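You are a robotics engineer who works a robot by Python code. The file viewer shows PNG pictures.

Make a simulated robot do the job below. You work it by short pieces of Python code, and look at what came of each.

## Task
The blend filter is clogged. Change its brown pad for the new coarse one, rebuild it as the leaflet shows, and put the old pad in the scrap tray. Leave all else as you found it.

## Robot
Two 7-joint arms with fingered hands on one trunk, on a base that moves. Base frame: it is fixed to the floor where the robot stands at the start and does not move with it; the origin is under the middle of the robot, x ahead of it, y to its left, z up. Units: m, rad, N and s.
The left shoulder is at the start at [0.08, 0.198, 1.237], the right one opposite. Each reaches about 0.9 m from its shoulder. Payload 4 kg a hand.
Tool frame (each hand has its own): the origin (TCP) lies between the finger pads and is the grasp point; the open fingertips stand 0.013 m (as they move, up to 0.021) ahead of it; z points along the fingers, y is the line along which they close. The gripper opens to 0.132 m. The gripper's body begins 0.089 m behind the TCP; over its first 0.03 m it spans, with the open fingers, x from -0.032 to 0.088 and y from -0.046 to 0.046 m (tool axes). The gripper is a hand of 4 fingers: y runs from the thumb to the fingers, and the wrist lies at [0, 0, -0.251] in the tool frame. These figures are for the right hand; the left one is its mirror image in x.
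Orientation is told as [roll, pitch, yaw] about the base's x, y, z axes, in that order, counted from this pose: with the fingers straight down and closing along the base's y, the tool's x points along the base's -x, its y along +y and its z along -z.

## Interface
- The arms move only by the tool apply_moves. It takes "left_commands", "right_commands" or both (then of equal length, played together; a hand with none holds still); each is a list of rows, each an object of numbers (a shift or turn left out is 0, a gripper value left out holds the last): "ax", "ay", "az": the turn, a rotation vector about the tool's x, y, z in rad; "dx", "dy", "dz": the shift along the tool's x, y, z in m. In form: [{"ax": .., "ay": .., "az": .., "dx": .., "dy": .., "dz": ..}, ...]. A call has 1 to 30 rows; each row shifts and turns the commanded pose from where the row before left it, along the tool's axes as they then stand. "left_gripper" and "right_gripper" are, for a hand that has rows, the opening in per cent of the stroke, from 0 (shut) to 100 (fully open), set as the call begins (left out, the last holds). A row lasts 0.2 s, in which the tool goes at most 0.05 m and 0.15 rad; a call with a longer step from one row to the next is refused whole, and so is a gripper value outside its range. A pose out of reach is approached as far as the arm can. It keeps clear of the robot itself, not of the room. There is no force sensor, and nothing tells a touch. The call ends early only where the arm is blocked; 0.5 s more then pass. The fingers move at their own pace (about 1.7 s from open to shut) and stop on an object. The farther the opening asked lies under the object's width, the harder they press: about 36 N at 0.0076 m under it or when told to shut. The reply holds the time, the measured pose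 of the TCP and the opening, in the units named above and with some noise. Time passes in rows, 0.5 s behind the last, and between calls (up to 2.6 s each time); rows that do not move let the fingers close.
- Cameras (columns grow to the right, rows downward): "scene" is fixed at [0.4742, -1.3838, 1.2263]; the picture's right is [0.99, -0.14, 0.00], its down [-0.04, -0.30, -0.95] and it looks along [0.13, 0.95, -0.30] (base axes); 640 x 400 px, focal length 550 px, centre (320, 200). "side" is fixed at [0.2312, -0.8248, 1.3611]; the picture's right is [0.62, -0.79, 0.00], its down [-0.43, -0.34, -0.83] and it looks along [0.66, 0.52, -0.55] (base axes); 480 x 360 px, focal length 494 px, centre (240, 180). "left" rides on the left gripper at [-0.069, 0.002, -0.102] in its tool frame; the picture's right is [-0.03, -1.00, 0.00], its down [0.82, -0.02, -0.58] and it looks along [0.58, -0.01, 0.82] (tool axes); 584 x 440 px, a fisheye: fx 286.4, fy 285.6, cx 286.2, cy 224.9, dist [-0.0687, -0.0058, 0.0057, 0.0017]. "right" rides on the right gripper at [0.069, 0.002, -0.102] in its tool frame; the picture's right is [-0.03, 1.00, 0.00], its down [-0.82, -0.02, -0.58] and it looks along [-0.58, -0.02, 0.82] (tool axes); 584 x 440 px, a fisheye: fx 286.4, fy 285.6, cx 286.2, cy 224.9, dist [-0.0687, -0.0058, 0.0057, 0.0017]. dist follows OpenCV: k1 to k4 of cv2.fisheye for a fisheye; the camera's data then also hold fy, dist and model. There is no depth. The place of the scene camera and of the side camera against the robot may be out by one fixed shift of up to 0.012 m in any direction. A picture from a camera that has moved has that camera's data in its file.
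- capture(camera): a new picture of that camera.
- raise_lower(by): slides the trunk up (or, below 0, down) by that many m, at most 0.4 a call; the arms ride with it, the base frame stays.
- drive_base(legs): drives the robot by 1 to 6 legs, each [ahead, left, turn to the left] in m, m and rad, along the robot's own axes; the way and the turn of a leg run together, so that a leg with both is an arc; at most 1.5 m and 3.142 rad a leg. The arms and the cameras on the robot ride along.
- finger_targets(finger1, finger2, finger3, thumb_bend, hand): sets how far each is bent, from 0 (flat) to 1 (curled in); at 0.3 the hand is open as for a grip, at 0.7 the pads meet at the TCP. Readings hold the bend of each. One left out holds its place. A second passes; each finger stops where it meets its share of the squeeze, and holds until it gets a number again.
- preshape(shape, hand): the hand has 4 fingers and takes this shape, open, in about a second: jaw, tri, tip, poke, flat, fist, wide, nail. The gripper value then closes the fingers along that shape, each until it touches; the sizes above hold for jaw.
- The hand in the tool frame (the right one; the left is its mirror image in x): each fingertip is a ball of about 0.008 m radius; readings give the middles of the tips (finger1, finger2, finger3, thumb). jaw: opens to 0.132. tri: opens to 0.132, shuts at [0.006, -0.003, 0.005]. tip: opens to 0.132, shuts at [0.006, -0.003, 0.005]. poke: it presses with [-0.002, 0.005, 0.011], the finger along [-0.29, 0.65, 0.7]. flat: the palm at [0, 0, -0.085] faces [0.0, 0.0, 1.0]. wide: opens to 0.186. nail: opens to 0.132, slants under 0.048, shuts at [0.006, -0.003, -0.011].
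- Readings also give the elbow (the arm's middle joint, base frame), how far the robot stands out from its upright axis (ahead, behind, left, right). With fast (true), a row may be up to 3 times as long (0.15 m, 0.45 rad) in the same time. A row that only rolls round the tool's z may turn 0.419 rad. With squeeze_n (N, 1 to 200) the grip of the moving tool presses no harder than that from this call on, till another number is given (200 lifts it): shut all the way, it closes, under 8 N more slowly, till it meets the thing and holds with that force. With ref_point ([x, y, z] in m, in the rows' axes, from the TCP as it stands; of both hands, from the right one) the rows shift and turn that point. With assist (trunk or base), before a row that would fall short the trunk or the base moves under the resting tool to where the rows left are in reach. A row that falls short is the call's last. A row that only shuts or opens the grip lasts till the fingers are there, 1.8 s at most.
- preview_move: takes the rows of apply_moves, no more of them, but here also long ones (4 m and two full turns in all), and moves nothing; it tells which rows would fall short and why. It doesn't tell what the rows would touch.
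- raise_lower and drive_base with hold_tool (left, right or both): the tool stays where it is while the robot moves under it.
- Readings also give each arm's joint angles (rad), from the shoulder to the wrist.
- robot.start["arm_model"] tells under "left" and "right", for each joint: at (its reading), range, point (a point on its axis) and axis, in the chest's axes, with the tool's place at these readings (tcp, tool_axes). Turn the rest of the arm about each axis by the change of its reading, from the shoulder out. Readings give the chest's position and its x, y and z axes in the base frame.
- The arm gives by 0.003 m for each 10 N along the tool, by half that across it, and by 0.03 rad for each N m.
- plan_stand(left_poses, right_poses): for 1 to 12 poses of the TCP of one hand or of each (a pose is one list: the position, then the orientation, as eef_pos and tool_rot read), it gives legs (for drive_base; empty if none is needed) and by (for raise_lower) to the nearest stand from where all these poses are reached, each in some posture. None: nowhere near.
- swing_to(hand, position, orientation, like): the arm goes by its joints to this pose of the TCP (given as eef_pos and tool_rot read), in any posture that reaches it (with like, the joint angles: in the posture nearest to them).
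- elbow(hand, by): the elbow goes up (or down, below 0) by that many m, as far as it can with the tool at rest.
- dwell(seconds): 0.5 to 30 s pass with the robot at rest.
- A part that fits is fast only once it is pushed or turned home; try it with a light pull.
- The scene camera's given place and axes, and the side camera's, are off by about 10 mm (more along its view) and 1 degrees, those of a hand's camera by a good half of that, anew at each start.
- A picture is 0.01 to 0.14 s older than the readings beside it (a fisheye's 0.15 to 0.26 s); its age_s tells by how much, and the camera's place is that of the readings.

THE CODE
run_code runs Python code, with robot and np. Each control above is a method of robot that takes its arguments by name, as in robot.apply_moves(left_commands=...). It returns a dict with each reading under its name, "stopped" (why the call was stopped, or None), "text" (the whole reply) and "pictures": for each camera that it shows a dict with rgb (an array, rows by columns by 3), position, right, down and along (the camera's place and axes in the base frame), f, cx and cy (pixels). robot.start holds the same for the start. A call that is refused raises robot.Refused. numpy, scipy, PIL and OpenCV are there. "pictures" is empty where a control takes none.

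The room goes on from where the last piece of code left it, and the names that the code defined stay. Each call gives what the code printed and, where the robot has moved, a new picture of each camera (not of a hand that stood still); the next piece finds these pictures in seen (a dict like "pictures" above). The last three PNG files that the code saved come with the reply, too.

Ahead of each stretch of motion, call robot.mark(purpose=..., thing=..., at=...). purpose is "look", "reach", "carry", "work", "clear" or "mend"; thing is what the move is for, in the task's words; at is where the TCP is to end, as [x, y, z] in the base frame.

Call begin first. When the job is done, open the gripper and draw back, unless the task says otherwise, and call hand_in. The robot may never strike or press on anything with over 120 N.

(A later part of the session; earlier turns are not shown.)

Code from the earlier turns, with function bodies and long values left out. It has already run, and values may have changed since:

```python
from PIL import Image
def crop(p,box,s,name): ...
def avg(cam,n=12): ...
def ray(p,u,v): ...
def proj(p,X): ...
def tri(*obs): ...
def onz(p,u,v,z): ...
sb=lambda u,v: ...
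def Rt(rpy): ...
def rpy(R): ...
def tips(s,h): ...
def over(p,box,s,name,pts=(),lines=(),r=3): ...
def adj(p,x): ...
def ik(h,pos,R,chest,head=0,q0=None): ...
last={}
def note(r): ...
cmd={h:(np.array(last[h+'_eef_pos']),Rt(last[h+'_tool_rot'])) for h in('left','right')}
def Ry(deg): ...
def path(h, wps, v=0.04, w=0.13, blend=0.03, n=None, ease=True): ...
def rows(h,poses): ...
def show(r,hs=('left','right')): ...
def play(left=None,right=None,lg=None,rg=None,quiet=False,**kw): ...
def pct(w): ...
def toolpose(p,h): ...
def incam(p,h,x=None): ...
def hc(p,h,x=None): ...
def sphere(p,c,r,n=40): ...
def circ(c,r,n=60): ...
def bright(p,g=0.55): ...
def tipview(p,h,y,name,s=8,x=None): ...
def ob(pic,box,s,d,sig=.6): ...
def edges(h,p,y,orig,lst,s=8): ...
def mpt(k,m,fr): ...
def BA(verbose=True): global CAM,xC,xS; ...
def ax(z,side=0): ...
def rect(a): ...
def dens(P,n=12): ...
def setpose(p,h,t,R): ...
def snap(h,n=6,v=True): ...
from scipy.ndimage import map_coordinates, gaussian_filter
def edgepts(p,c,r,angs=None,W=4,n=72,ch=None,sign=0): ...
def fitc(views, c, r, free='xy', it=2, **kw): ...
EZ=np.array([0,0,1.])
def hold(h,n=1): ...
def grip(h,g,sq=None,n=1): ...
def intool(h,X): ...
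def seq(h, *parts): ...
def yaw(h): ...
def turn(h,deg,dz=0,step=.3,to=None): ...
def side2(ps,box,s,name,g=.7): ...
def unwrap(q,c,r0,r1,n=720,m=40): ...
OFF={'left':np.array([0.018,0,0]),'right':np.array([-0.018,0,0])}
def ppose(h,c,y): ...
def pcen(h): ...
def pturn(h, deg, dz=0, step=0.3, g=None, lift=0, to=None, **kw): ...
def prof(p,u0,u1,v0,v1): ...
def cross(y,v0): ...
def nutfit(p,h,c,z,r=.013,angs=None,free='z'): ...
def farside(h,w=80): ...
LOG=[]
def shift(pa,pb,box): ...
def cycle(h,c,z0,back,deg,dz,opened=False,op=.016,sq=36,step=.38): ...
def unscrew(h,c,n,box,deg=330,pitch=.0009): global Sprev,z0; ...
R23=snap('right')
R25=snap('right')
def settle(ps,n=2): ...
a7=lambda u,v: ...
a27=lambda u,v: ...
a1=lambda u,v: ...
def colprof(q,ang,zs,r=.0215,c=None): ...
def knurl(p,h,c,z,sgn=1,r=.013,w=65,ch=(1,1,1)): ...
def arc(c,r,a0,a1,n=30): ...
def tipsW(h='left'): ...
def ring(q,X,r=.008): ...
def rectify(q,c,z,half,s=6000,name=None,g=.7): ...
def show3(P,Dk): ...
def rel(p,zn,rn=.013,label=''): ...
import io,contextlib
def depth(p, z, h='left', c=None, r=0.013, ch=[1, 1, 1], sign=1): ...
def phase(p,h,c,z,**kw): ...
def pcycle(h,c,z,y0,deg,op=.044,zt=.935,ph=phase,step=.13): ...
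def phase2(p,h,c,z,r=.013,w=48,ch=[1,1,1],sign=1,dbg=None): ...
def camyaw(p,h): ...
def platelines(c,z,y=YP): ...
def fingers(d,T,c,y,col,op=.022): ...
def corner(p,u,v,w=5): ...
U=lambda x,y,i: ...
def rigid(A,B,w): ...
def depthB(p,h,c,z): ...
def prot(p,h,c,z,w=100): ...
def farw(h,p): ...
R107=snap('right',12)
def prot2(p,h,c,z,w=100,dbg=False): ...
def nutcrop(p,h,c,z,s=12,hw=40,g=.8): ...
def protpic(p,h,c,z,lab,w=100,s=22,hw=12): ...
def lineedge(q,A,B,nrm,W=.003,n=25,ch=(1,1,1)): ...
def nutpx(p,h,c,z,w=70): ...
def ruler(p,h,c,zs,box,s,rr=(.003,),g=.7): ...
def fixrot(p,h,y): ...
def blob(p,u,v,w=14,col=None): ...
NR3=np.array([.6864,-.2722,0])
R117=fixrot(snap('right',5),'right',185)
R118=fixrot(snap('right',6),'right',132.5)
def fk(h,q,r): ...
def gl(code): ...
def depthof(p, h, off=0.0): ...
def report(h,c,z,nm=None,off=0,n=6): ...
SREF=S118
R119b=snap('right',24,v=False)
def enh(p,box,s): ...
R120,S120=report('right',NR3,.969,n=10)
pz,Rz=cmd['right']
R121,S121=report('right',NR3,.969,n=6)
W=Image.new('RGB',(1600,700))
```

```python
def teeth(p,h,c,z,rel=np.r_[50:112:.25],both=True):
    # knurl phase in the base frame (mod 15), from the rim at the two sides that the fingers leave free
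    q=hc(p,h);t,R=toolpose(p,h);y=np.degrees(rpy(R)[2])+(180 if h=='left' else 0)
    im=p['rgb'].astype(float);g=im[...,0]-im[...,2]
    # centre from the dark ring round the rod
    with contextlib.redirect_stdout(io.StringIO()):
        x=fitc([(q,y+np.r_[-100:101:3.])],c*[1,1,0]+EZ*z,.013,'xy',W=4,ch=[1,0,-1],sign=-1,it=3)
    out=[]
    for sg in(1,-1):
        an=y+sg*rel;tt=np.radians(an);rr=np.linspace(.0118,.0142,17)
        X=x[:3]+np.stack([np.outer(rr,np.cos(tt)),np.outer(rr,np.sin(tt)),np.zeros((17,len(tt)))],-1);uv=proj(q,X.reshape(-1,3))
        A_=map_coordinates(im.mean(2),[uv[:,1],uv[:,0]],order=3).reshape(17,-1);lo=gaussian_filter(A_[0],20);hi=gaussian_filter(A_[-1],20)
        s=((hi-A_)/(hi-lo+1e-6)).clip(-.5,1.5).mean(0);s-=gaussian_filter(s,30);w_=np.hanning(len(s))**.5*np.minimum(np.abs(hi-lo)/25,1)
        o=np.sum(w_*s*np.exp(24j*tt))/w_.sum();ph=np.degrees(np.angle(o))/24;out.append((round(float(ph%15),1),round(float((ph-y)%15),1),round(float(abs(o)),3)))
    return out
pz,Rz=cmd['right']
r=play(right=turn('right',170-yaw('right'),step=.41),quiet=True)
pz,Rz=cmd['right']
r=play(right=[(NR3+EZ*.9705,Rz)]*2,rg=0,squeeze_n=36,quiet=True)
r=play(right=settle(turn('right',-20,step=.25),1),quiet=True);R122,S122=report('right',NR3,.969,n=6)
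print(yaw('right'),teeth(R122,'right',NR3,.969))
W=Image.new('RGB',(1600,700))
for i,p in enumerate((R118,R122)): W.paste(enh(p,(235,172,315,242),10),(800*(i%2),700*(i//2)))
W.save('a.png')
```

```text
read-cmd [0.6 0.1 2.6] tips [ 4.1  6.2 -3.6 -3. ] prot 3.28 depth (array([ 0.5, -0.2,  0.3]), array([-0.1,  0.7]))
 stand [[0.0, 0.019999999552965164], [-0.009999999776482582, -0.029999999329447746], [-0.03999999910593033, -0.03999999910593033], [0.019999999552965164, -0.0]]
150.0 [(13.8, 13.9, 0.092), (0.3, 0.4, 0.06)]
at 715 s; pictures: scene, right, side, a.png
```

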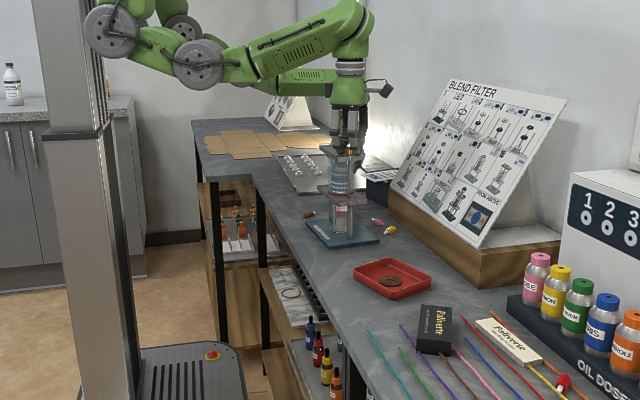

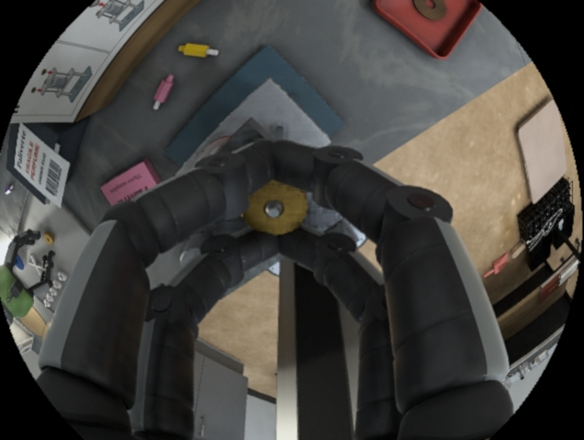

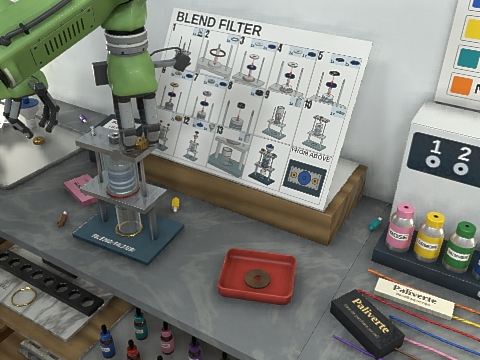

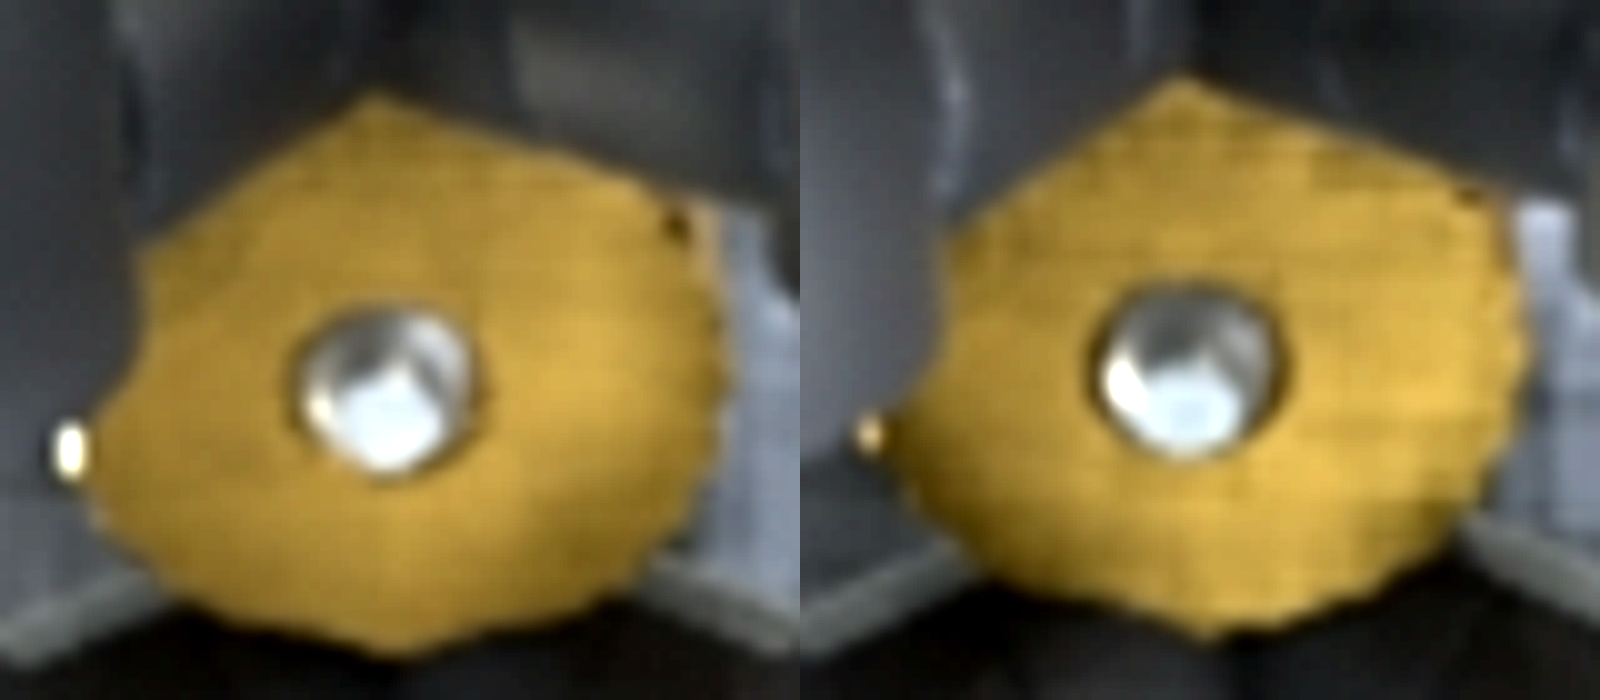

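```python
r=play(right=settle(turn('right',-112.5,dz=-.0002,step=.33),1),quiet=True);R123,S123=report('right',NR3,.969,n=8)
print(yaw('right'),teeth(R123,'right',NR3,.969));print([teeth(p,'right',NR3,.9695) for p in(R118,R119b,R120)])
W=Image.new('RGB',(1600,700))
for i,p in enumerate((R122,R123)): W.paste(enh(p,(235,172,315,242),10),(800*(i%2),700*(i//2)))
W.save('a.png')
```

```text
read-cmd [0.4 0.5 2.5] tips [ 4.   3.5 -2.  -3.8] prot -3.28 depth (array([ 2.7, -0.2, -1.7]), array([0.6, 2.6]))
 stand [[0.009999999776482582, 0.019999999552965164], [-0.10000000149011612, -0.019999999552965164], [-0.03999999910593033, 0.03999999910593033], [-0.03999999910593033, -0.019999999552965164]]
37.500000000000014 [(3.1, 10.7, 0.026), (1.4, 9.1, 0.15)]
[[(13.8, 13.3, 0.045), (13.0, 12.5, 0.095)], [(7.2, 1.9, 0.091), (8.9, 3.6, 0.03)], [(8.7, 1.5, 0.04), (2.3, 10.1, 0.012)]]
at 717 s; pictures: scene, right, side, a.png
```

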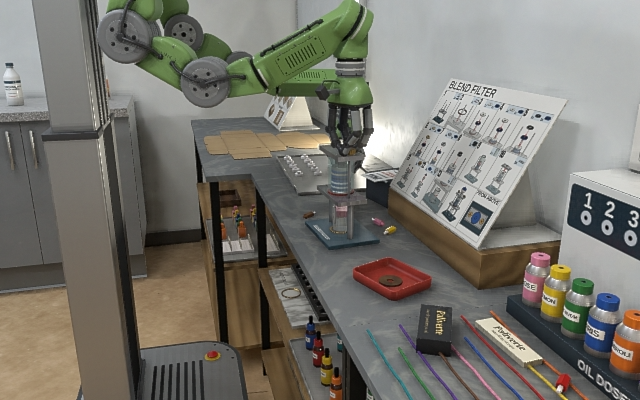

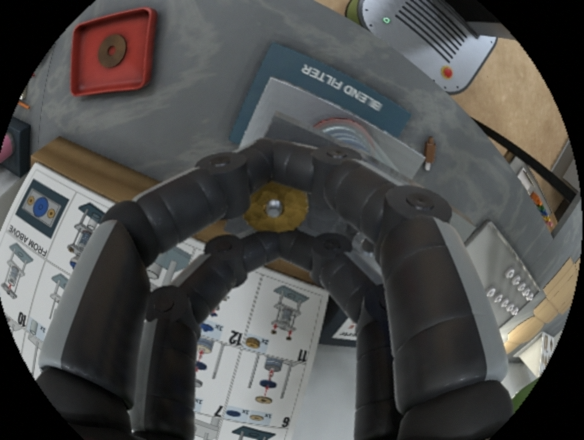

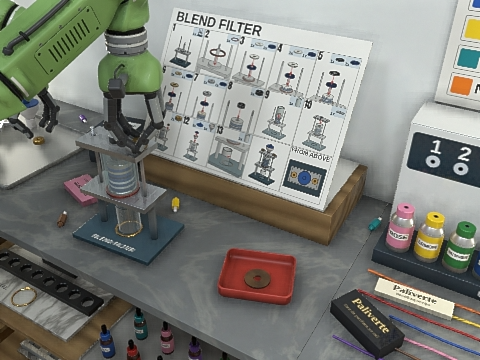

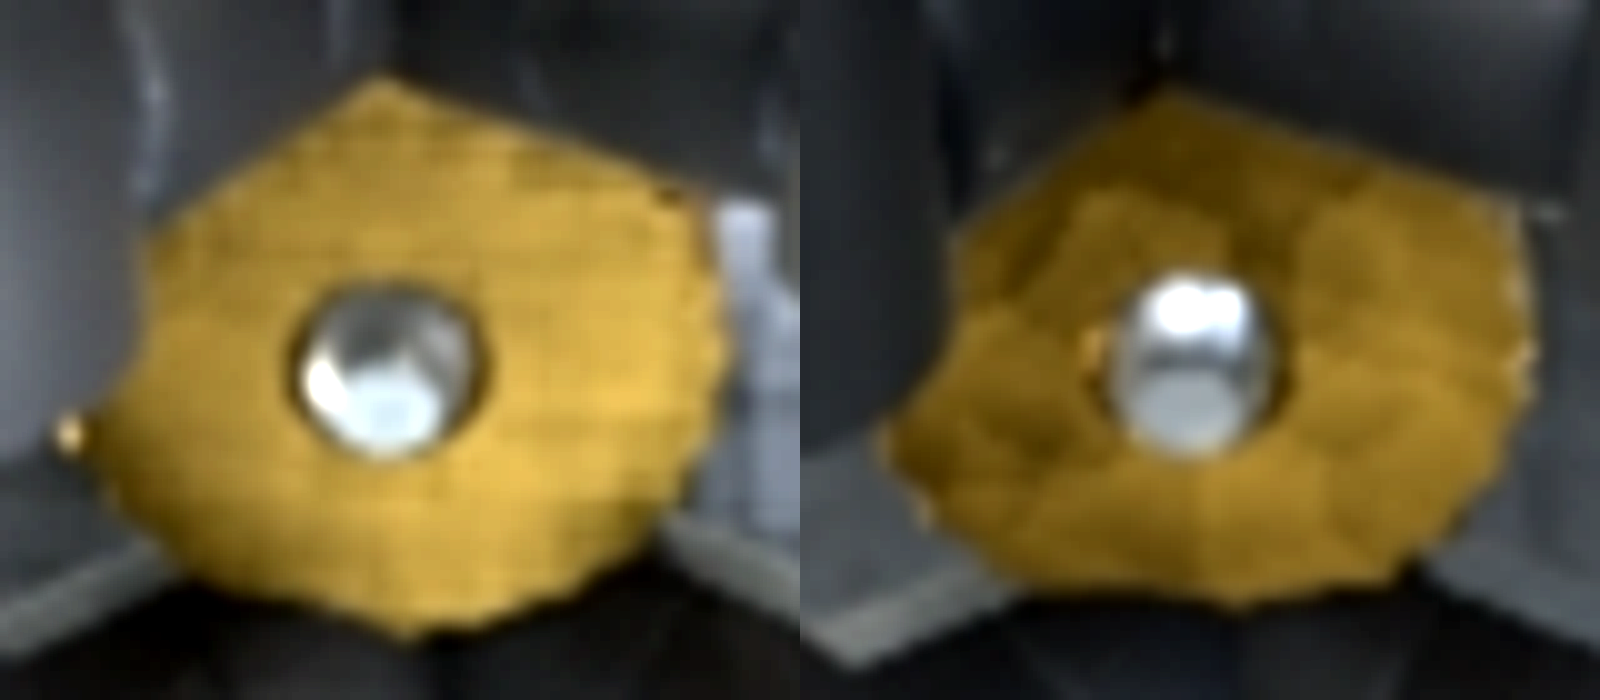

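```python
print('R25',depthof(R25,'right',1),'R23',depthof(R23,'right',1))
pz,Rz=cmd['right']
r=play(right=settle([(pz+EZ*.003,Rz),(pz+EZ*.004,Rz)],1),rg=pct(.020),quiet=True);R124,S124=report('right',NR3,.969,n=8)
print(yaw('right'),teeth(R124,'right',NR3,.969),phase2(R124,'right',NR3,.969))
W=Image.new('RGB',(1600,700))
for i,p in enumerate((R123,R124)): W.paste(enh(p,(235,168,315,238),10),(800*(i%2),700*(i//2)))
W.save('a.png')
```

```text
Traceback (most recent call last):
  File "code204", line 2, in <module>
    print('R25',depthof(R25,'right',1),'R23',depthof(R23,'right',1))
                                             ~~~~~~~^^^^^^^^^^^^^^^
  File "code197", line 6, in depthof
    x=fitc([(q,y+np.r_[-100:101:4.])],c_-EZ*.002,.013,'xyz',W=5,ch=[1,0,-1],sign=-1,it=3)
  File "code17", line 26, in fitc
    s=least_squares(f,x[idx],loss='cauchy',f_scale=.25,x_scale=.001);x[idx]=s.x
  File "code17", line 25, in f
    z=x.copy();z[idx]=y;P=O+D*((z[2]-O[:,2])/D[:,2])[:,None];return (np.linalg.norm(P[:,:2]-z[:2],axis=1)-z[3])*1000
                                     ~^^^^^
IndexError: too many indices for array: array is 1-dimensional, but 2 were indexed
at 717 s; pictures: none, as the robot has not moved
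```

```python
print('R25',depthof(R25,'right',1))
pz,Rz=cmd['right']
r=play(right=settle([(pz+EZ*.003,Rz),(pz+EZ*.004,Rz)],1),rg=pct(.020),quiet=True);R124,S124=report('right',NR3,.969,n=8)
print(yaw('right'),teeth(R124,'right',NR3,.969),phase2(R124,'right',NR3,.969))
W=Image.new('RGB',(1600,700))
for i,p in enumerate((R123,R124)): W.paste(enh(p,(235,168,315,238),10),(800*(i%2),700*(i//2)))
W.save('a.png')
```

```text
R25 (array([-0.8, -0.1,  3.3]), array([-0.1,  2.6]))
 read-cmd [-0.1 -1.4  1.8] tips [ 19.5  17.9 -19.5 -18.2] prot -3.2 depth (array([-0.7, -0.1,  5.5]), array([-0. ,  5.2]))
 stand [[-0.019999999552965164, 0.029999999329447746], [-0.009999999776482582, -0.0], [-0.0, -0.029999999329447746], [0.009999999776482582, 0.019999999552965164]]
37.500000000000014 [(11.9, 4.4, 0.047), (14.4, 6.8, 0.054)] (13.0, 0.059, -0.06)
at 718 s; pictures: scene, right, side, a.png
```

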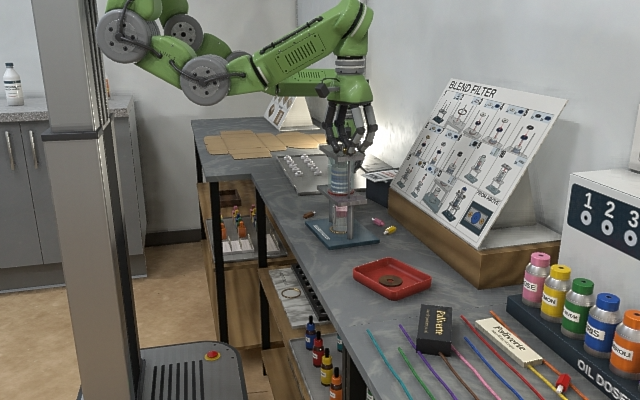

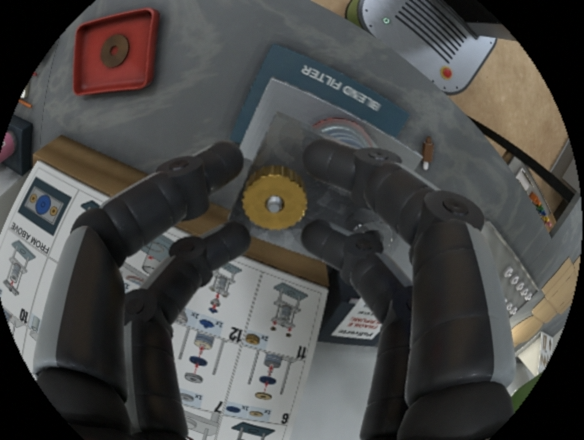

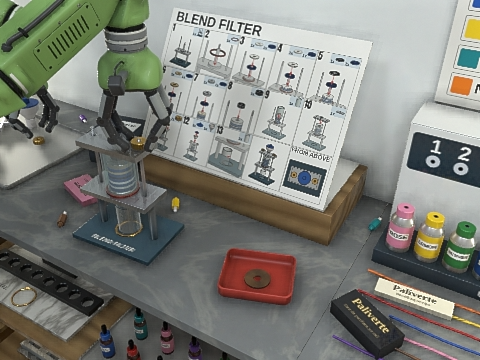

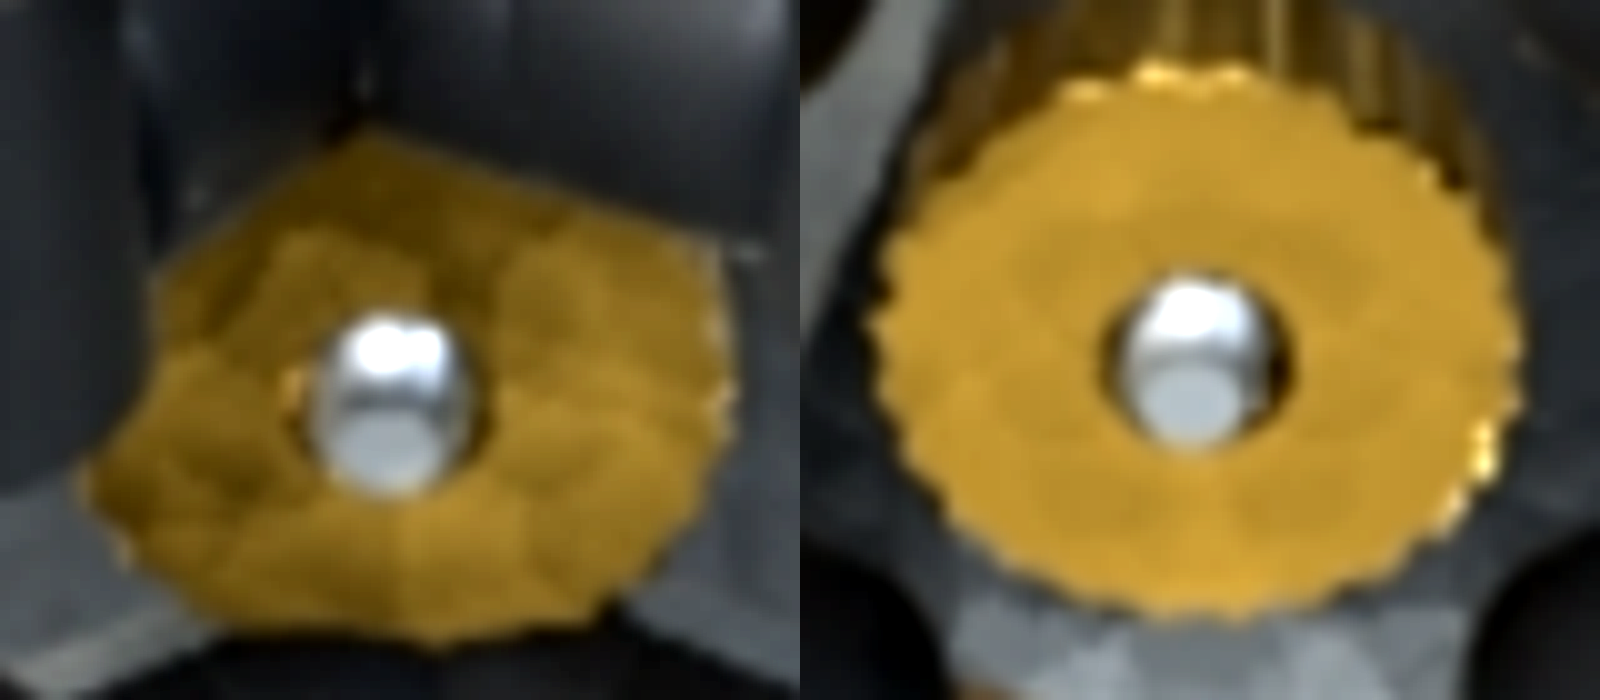

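```python
robot.mark(purpose='reach',thing='right brass nut',at=ppose('right',NR3+EZ*.9705,118)[0].tolist())
r=play(right=turn('right',92-yaw('right'),step=.38),quiet=True)
zc=cmd['right'][0][2];ps=[]
for y_,s_,z_ in((99,0,zc),(106,.25,zc),(112,.65,zc-.001),(116,.92,.9715),(118,1,.9705)):
    R_=Ry(y_);ps.append((NR3+EZ*z_-R_@OFF['right']*s_,R_))
r=play(right=settle(ps,1),rg=pct(.044),quiet=True);R125,S125=report('right',NR3,.969,off=1,n=8)
print(yaw('right'),teeth(R125,'right',NR3,.969),phase2(R125,'right',NR3,.969))
W=Image.new('RGB',(1600,700))
for i,p in enumerate((R25,R125)): W.paste(enh(p,(235,205,315,275),10),(800*(i%2),700*(i//2)))
W.save('a.png')
```

```text
read-cmd [ 0.  -0.3  1. ] tips [ 30.3  30.  -30.1 -30.3] prot -1.82 depth (array([ 1.6, -0.8,  1.5]), array([-0.8,  3.5]))
 stand [[0.009999999776482582, 0.009999999776482582], [-0.019999999552965164, -0.009999999776482582], [-0.009999999776482582, -0.009999999776482582], [0.009999999776482582, 0.009999999776482582]]
118.00000000000001 [(14.0, 1.1, 0.061), (3.3, 5.4, 0.061)] (6.9, 0.114, 1.42)
at 720 s; pictures: scene, right, side, a.png
```

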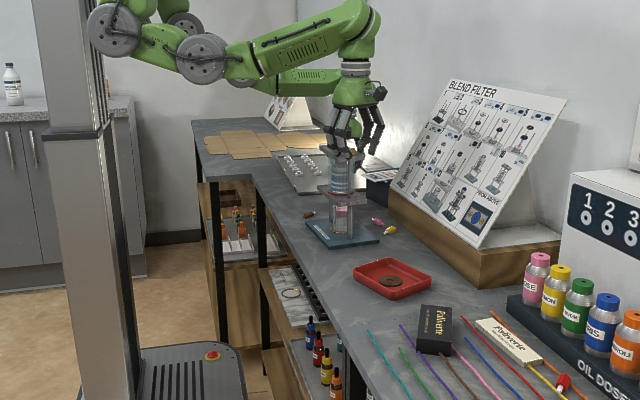

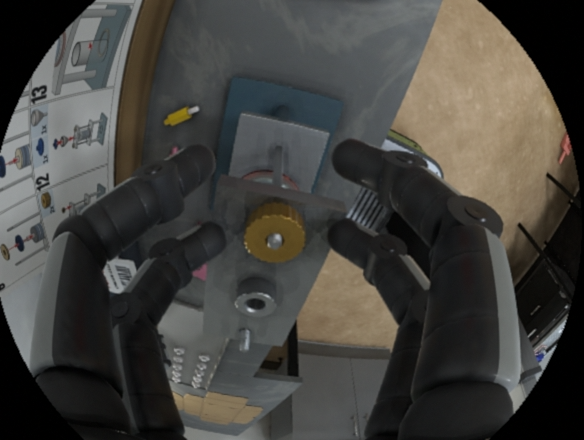

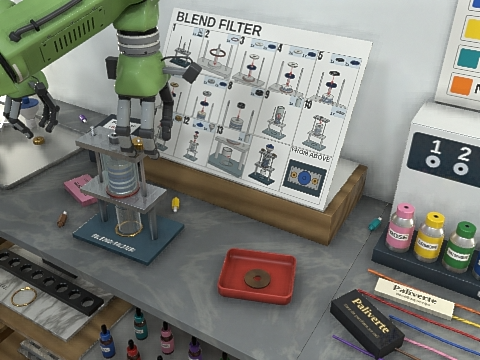

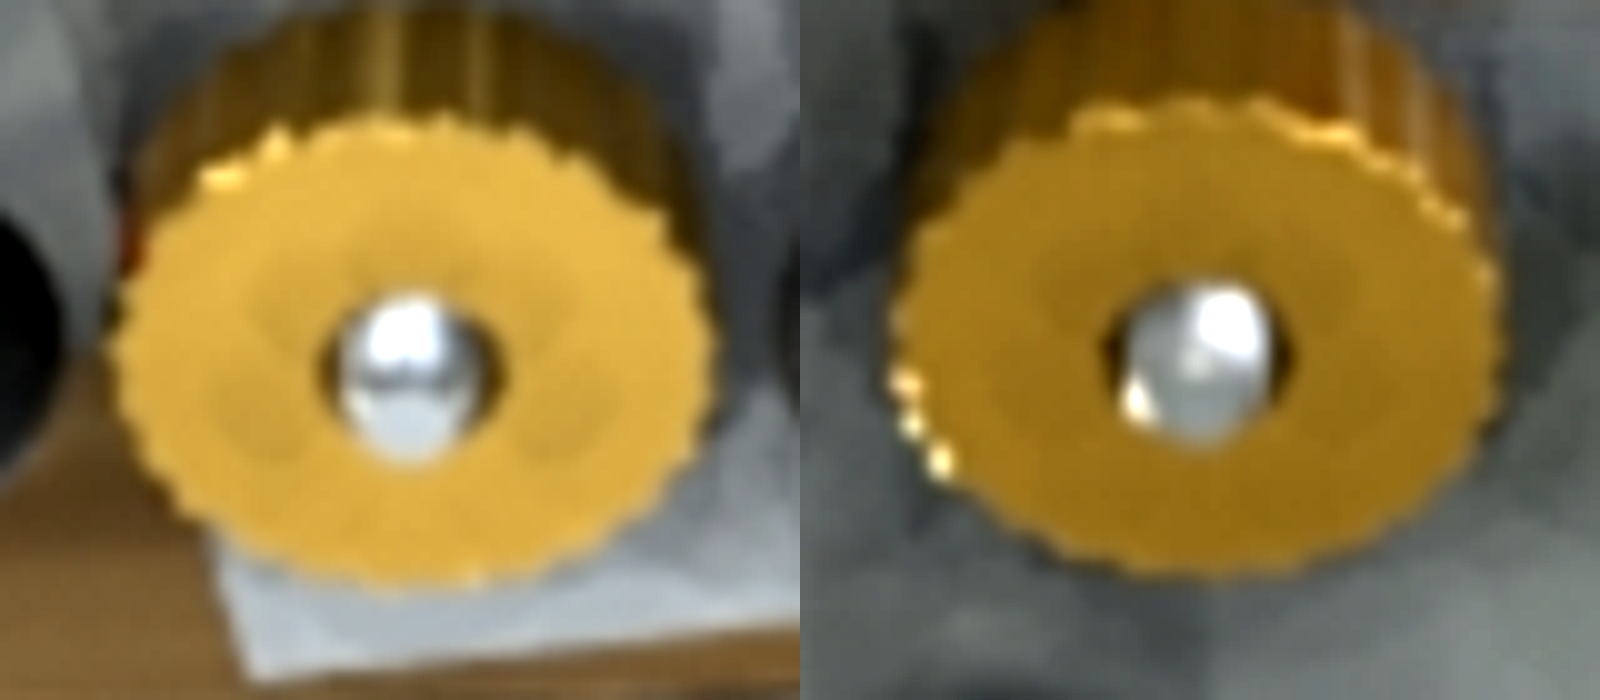

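```python
pz,Rz=cmd['right'];tgt=pz+Rz@np.array([0,-.0005,0])-EZ*.0015
robot.mark(purpose='work',thing='right brass nut',at=ppose('right',NR3+EZ*.969,95)[0].tolist())
r=play(right=[(tgt,Rz)]*3,rg=0,squeeze_n=200,quiet=True);R126,S126=report('right',NR3,.969,off=1,n=5)
tp=np.abs(np.array(last['right_fingertips'])[:,1]);print(tp)
def rect2(ps,h,c,z,name):
    W=Image.new('RGB',(640*len(ps),640))
    for i,p in enumerate(ps):
        q=hc(p,h);t,R=toolpose(p,h);y=np.degrees(rpy(R)[2])+(180 if h=='left' else 0)
        with contextlib.redirect_stdout(io.StringIO()): x=fitc([(q,y+np.r_[-56:57:3.,124:237:3.])],c*[1,1,0]+EZ*z,.013,'xy',W=4,ch=[1,0,-1],sign=-1,it=3)
        im,d,T=rectify(q,x,z,.016,s=20000,g=.7)
        for a_ in np.radians(np.arange(0,360,15)): d.line(T([x[:2]+np.array([np.cos(a_),np.sin(a_)])*k for k in(.0142,.0156)]),fill=(0,255,0))
        W.paste(im,(640*i,0))
    W.save(name)
if tp[1]>.013 and tp[2]>.013:
    with contextlib.redirect_stdout(io.StringIO()): r=pturn('right',-22.5,step=.12)
    R127,S127=report('right',NR3,.969,off=1,n=6)
    print(phase(R126,'right',NR3,.968),phase(R127,'right',NR3,.968),np.degrees(r['right_tool_rot'][2])-yaw('right'))
    rect2([R125,R126,R127],'right',NR3,.968,'a.png')
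```

```text
read-cmd [0.7 0.3 3.8] tips [ 18.3  19.8 -18.3 -18.8] prot -1.8 depth (array([-0.2,  0.2,  1.2]), array([0.2, 0.9]))
 stand [[-0.0, 0.009999999776482582], [-0.019999999552965164, 0.009999999776482582], [-0.019999999552965164, 0.009999999776482582], [-0.009999999776482582, 0.029999999329447746]]
[0.0183 0.0198 0.0183 0.0188]
 read-cmd [0.2 0.4 2. ] tips [  3.8  16.1 -16.9  -4. ] prot -2.22 depth (array([-5.2, -0.3,  5.5]), array([ 0. , -0.1]))
 stand [[0.009999999776482582, 0.019999999552965164], [-0.10000000149011612, -0.009999999776482582], [-0.029999999329447746, 0.009999999776482582], [-0.05999999865889549, -0.009999999776482582]]
(np.float64(13.0), np.float64(0.043)) (np.float64(4.0), np.float64(0.008)) -0.10252711071794351
at 724 s; pictures: scene, right, side, a.png
```

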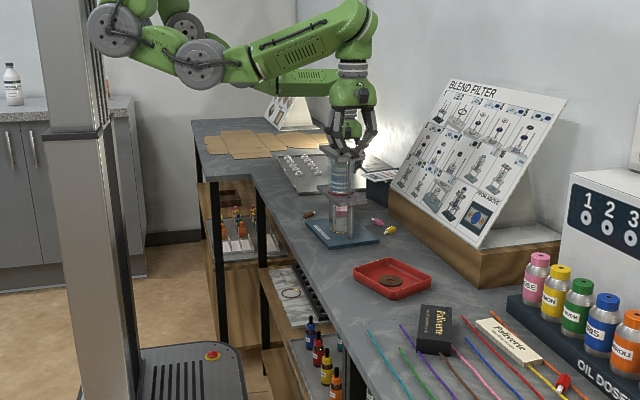

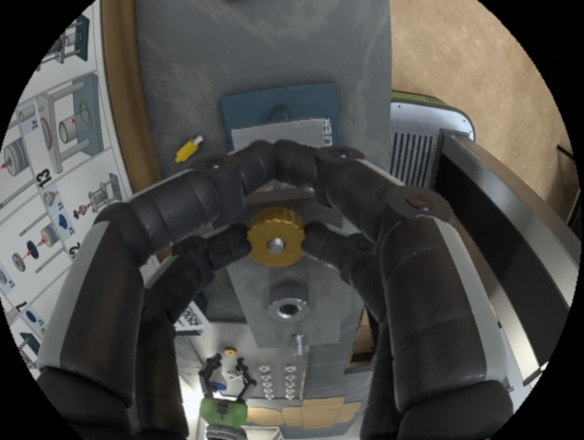

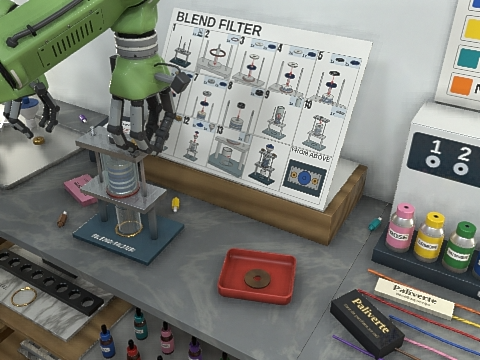

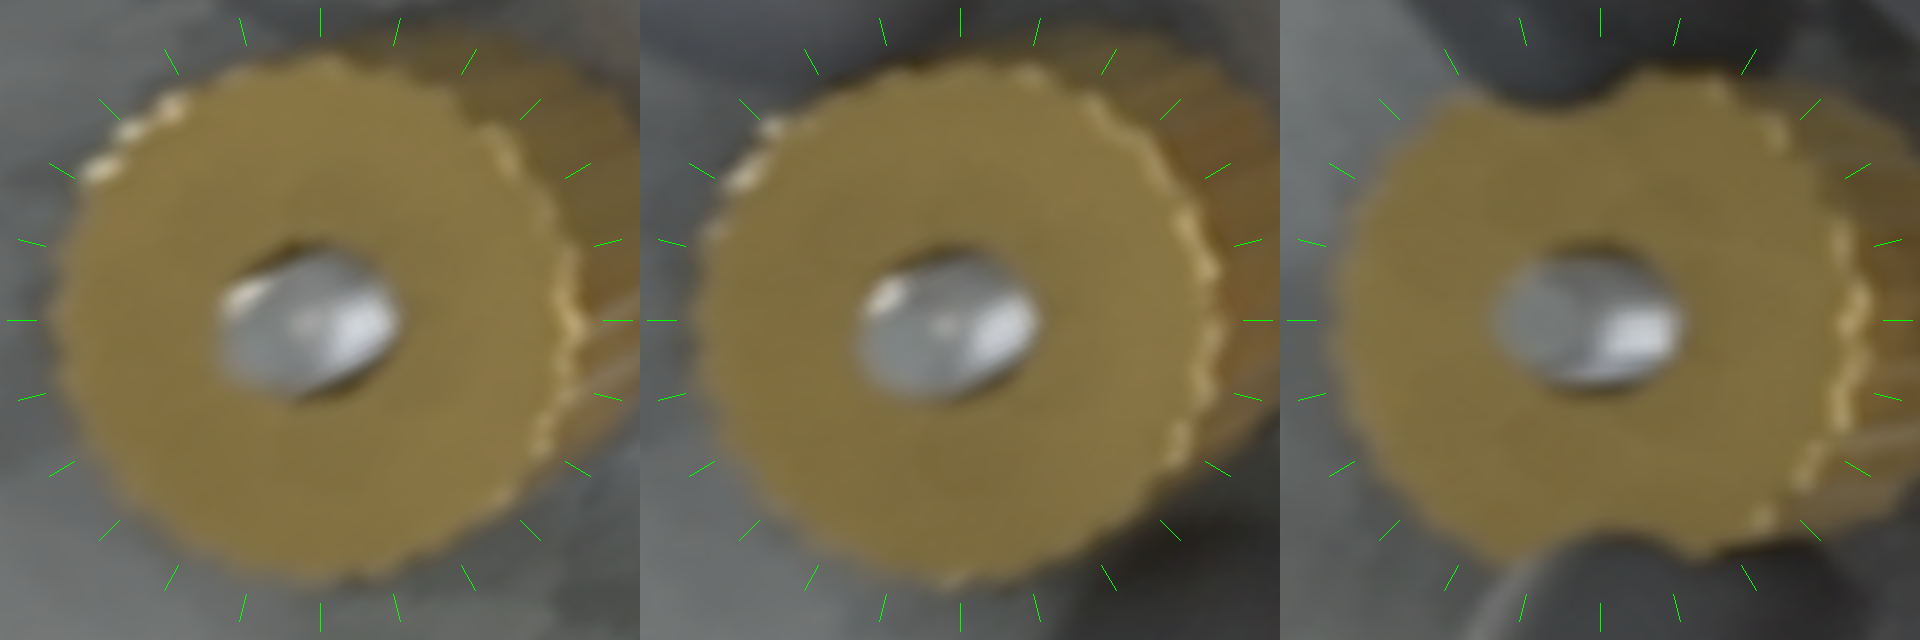

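```python
with contextlib.redirect_stdout(io.StringIO()): r=pturn('right',-22.5,step=.12)
R128,S128=report('right',NR3,.969,off=1,n=8)
def nearphase(p,h,c,z,w=40):
    # knurl phase from the stripes on the nut's near side and its near top edge
    q=hc(p,h);t,R=toolpose(p,h);y=np.degrees(rpy(R)[2])+(180 if h=='left' else 0)
    with contextlib.redirect_stdout(io.StringIO()): x=fitc([(q,y+np.r_[-56:57:3.])],c*[1,1,0]+EZ*z,.013,'xy',W=4,ch=[1,0,-1],sign=-1,it=3)
    im=p['rgb'].astype(float).mean(2);out=[]
    for an0 in(y,y+180):
        tt=np.radians(an0+np.arange(-w,w,.25));rr=np.linspace(.0120,.0140,17)
        X=x[:3]+np.stack([np.outer(rr,np.cos(tt)),np.outer(rr,np.sin(tt)),np.zeros((17,len(tt)))],-1);uv=proj(q,X.reshape(-1,3))
        A_=map_coordinates(im,[uv[:,1],uv[:,0]],order=3).reshape(17,-1);lo=gaussian_filter(A_[0],20);hi=gaussian_filter(A_[-1],20)
        s=((hi-A_)/(hi-lo+1e-6)).clip(-.5,1.5).mean(0);s-=gaussian_filter(s,30);w_=np.hanning(len(s))**.5*np.minimum(np.abs(hi-lo)/25,1)
        o=np.sum(w_*s*np.exp(24j*tt))/w_.sum();out.append((round(float(np.degrees(np.angle(o))/24%15),1),round(float(abs(o)),3)))
    return out
for p in(R124,R125,R126,R127,R128): print(nearphase(p,'right',NR3,.968))
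rect2([R127,R128],'right',NR3,.968,'a.png')
W=Image.new('RGB',(1600,700))
for i,p in enumerate((R127,R128)): W.paste(enh(p,(235,205,315,275),10),(800*(i%2),700*(i//2)))
W.save('b.png')
```

```text
read-cmd [0.2 0.2 0.8] tips [  3.8  16.1 -16.9  -4. ] prot -2.36 depth (array([-4.2, -0.2,  4.4]), array([ 0.1, -0.1]))
 stand [[0.009999999776482582, 0.009999999776482582], [-0.07999999821186066, -0.029999999329447746], [-0.05000000074505806, -0.029999999329447746], [-0.009999999776482582, -0.029999999329447746]]
[(12.7, 0.065), (11.8, 0.094)]
[(14.6, 0.1), (12.4, 0.081)]
[(13.5, 0.124), (10.7, 0.065)]
[(5.6, 0.053), (4.2, 0.111)]
[(5.5, 0.015), (12.2, 0.116)]
at 728 s; pictures: scene, right, side, a.png, b.png
```

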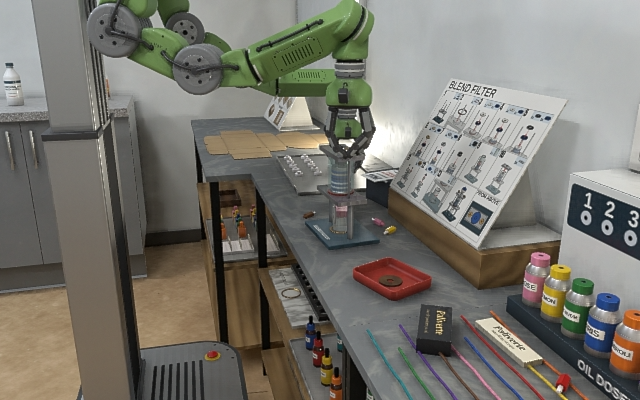

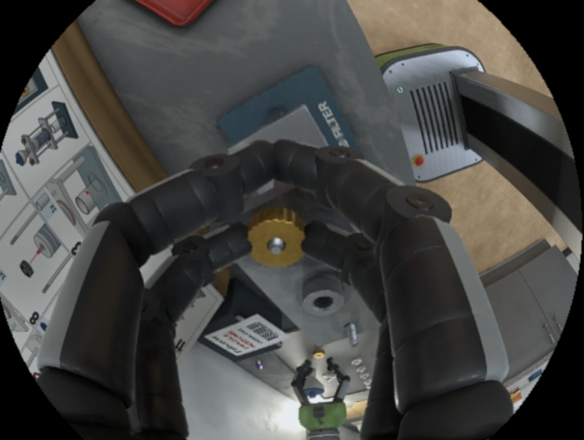

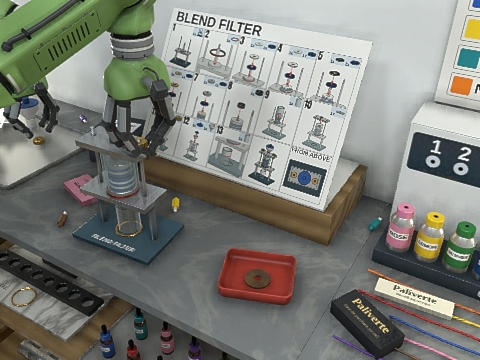

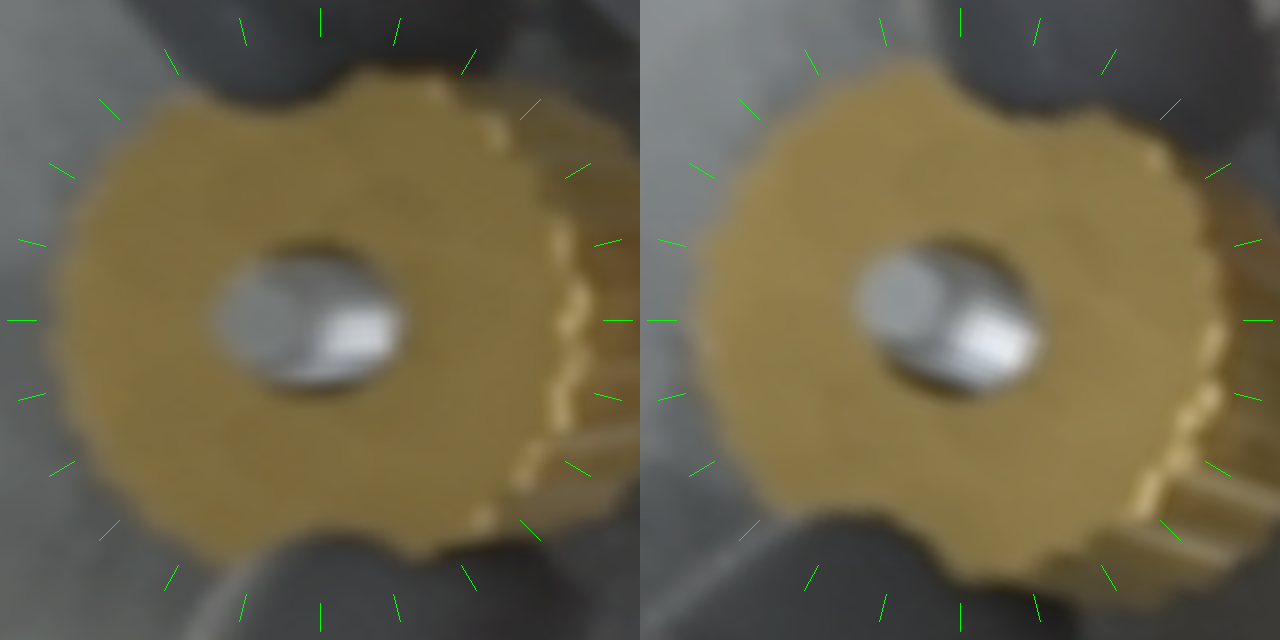

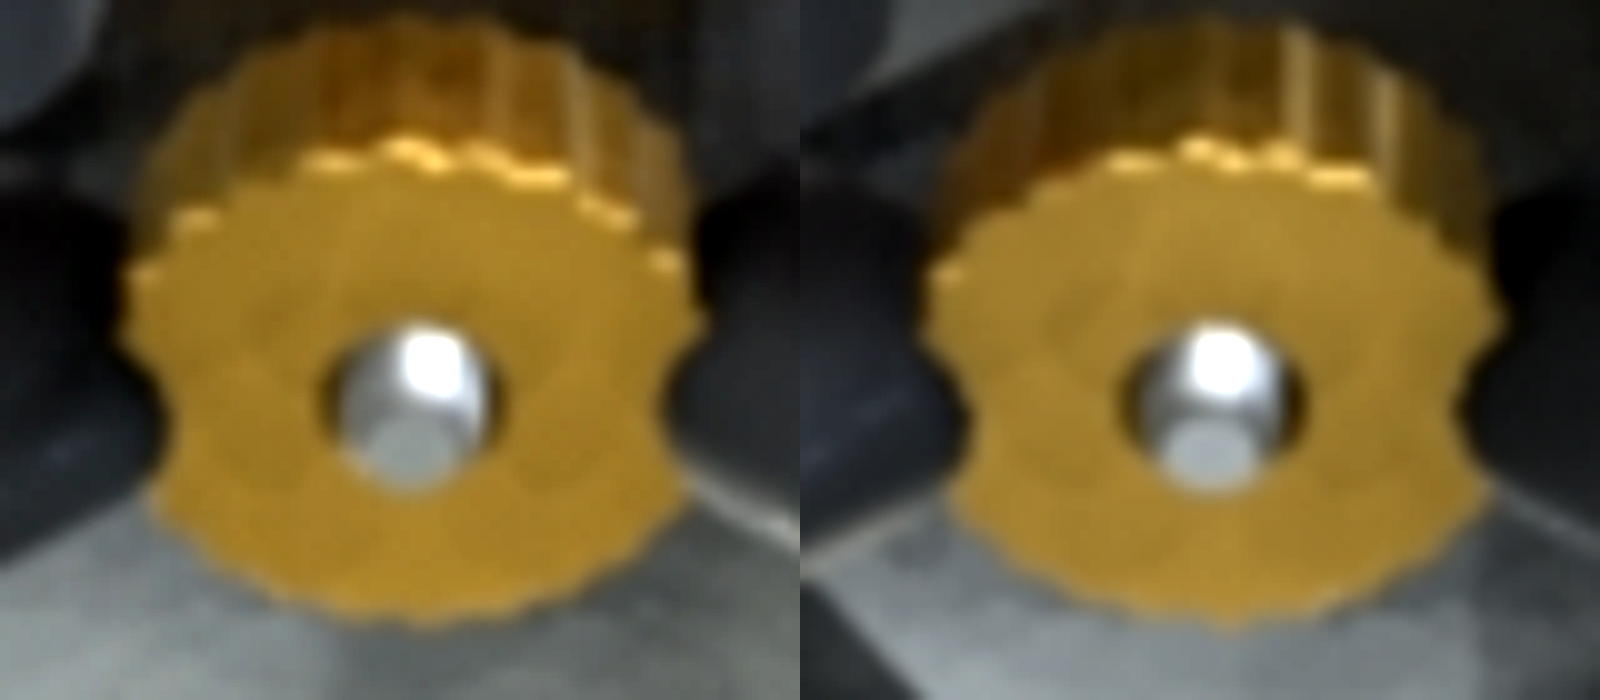

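```python
def handphase(p,h,c,z):
    t,R=toolpose(p,h);y=np.degrees(rpy(R)[2]);ph=nearphase(p,h,c,z);return round((ph[1][0]-y)%15,1),ph[1][1],round((ph[0][0]-y)%15,1),ph[0][1]
print(handphase(R127,'right',NR3,.968),handphase(R128,'right',NR3,.968))
PR=[R128];h0=handphase(R128,'right',NR3,.968)[0]
for k_ in range(3):
    with contextlib.redirect_stdout(io.StringIO()): r=pturn('right',-22.5,step=.12)
    p,S=report('right',NR3,.969,off=1,n=6);PR.append(p);hp=handphase(p,'right',NR3,.968);print(yaw('right'),hp)
    if abs((hp[0]-h0+7.5)%15-7.5)>2.5 or np.abs(shift(SREF,S,(140,180,170,215))).max()>.4 or np.abs(np.array(last['right_fingertips'])[1:3,1]).min()<.014: break
W=Image.new('RGB',(1600,1400))
for i,p in enumerate(PR): W.paste(enh(p,(235,205,315,275),10),(800*(i%2),700*(i//2)))
W.save('b.png')
```

```text
(np.float64(13.8), 0.111, np.float64(0.2), 0.053) (np.float64(14.4), 0.116, np.float64(7.7), 0.015)
 read-cmd [0.2 1.1 3.2] tips [  3.8  16.1 -16.9  -4. ] prot -2.17 depth (array([-3.9, -0. ,  4.3]), array([0.1, 0.1]))
 stand [[0.009999999776482582, -0.029999999329447746], [-0.09000000357627869, -0.03999999910593033], [0.029999999329447746, -0.029999999329447746], [0.019999999552965164, -0.019999999552965164]]
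50.50000000000001 (np.float64(0.4), 0.12, np.float64(6.4), 0.027)
 read-cmd [0.5 0.7 2. ] tips [  3.8  16.1 -16.9  -4. ] prot -1.62 depth (array([-2.8, -0.2,  3.2]), array([-0.,  0.]))
 stand [[0.019999999552965164, -0.009999999776482582], [-0.09000000357627869, -0.029999999329447746], [0.019999999552965164, -0.03999999910593033], [-0.05999999865889549, -0.009999999776482582]]
28.000000000000014 (np.float64(14.5), 0.072, np.float64(7.5), 0.058)
 read-cmd [0.5 0.4 0.8] tips [  3.8  16.1 -16.9  -4. ] prot 1.55 depth (array([-5.8, -0.4,  6.1]), array([ 0. , -0.1]))
 stand [[0.009999999776482582, -0.0], [-0.10000000149011612, -0.019999999552965164], [-0.09000000357627869, -0.009999999776482582], [-0.07999999821186066, 0.019999999552965164]]
5.500000000000018 (np.float64(14.8), 0.069, np.float64(6.8), 0.05)
at 737 s; pictures: scene, right, side, b.png
```

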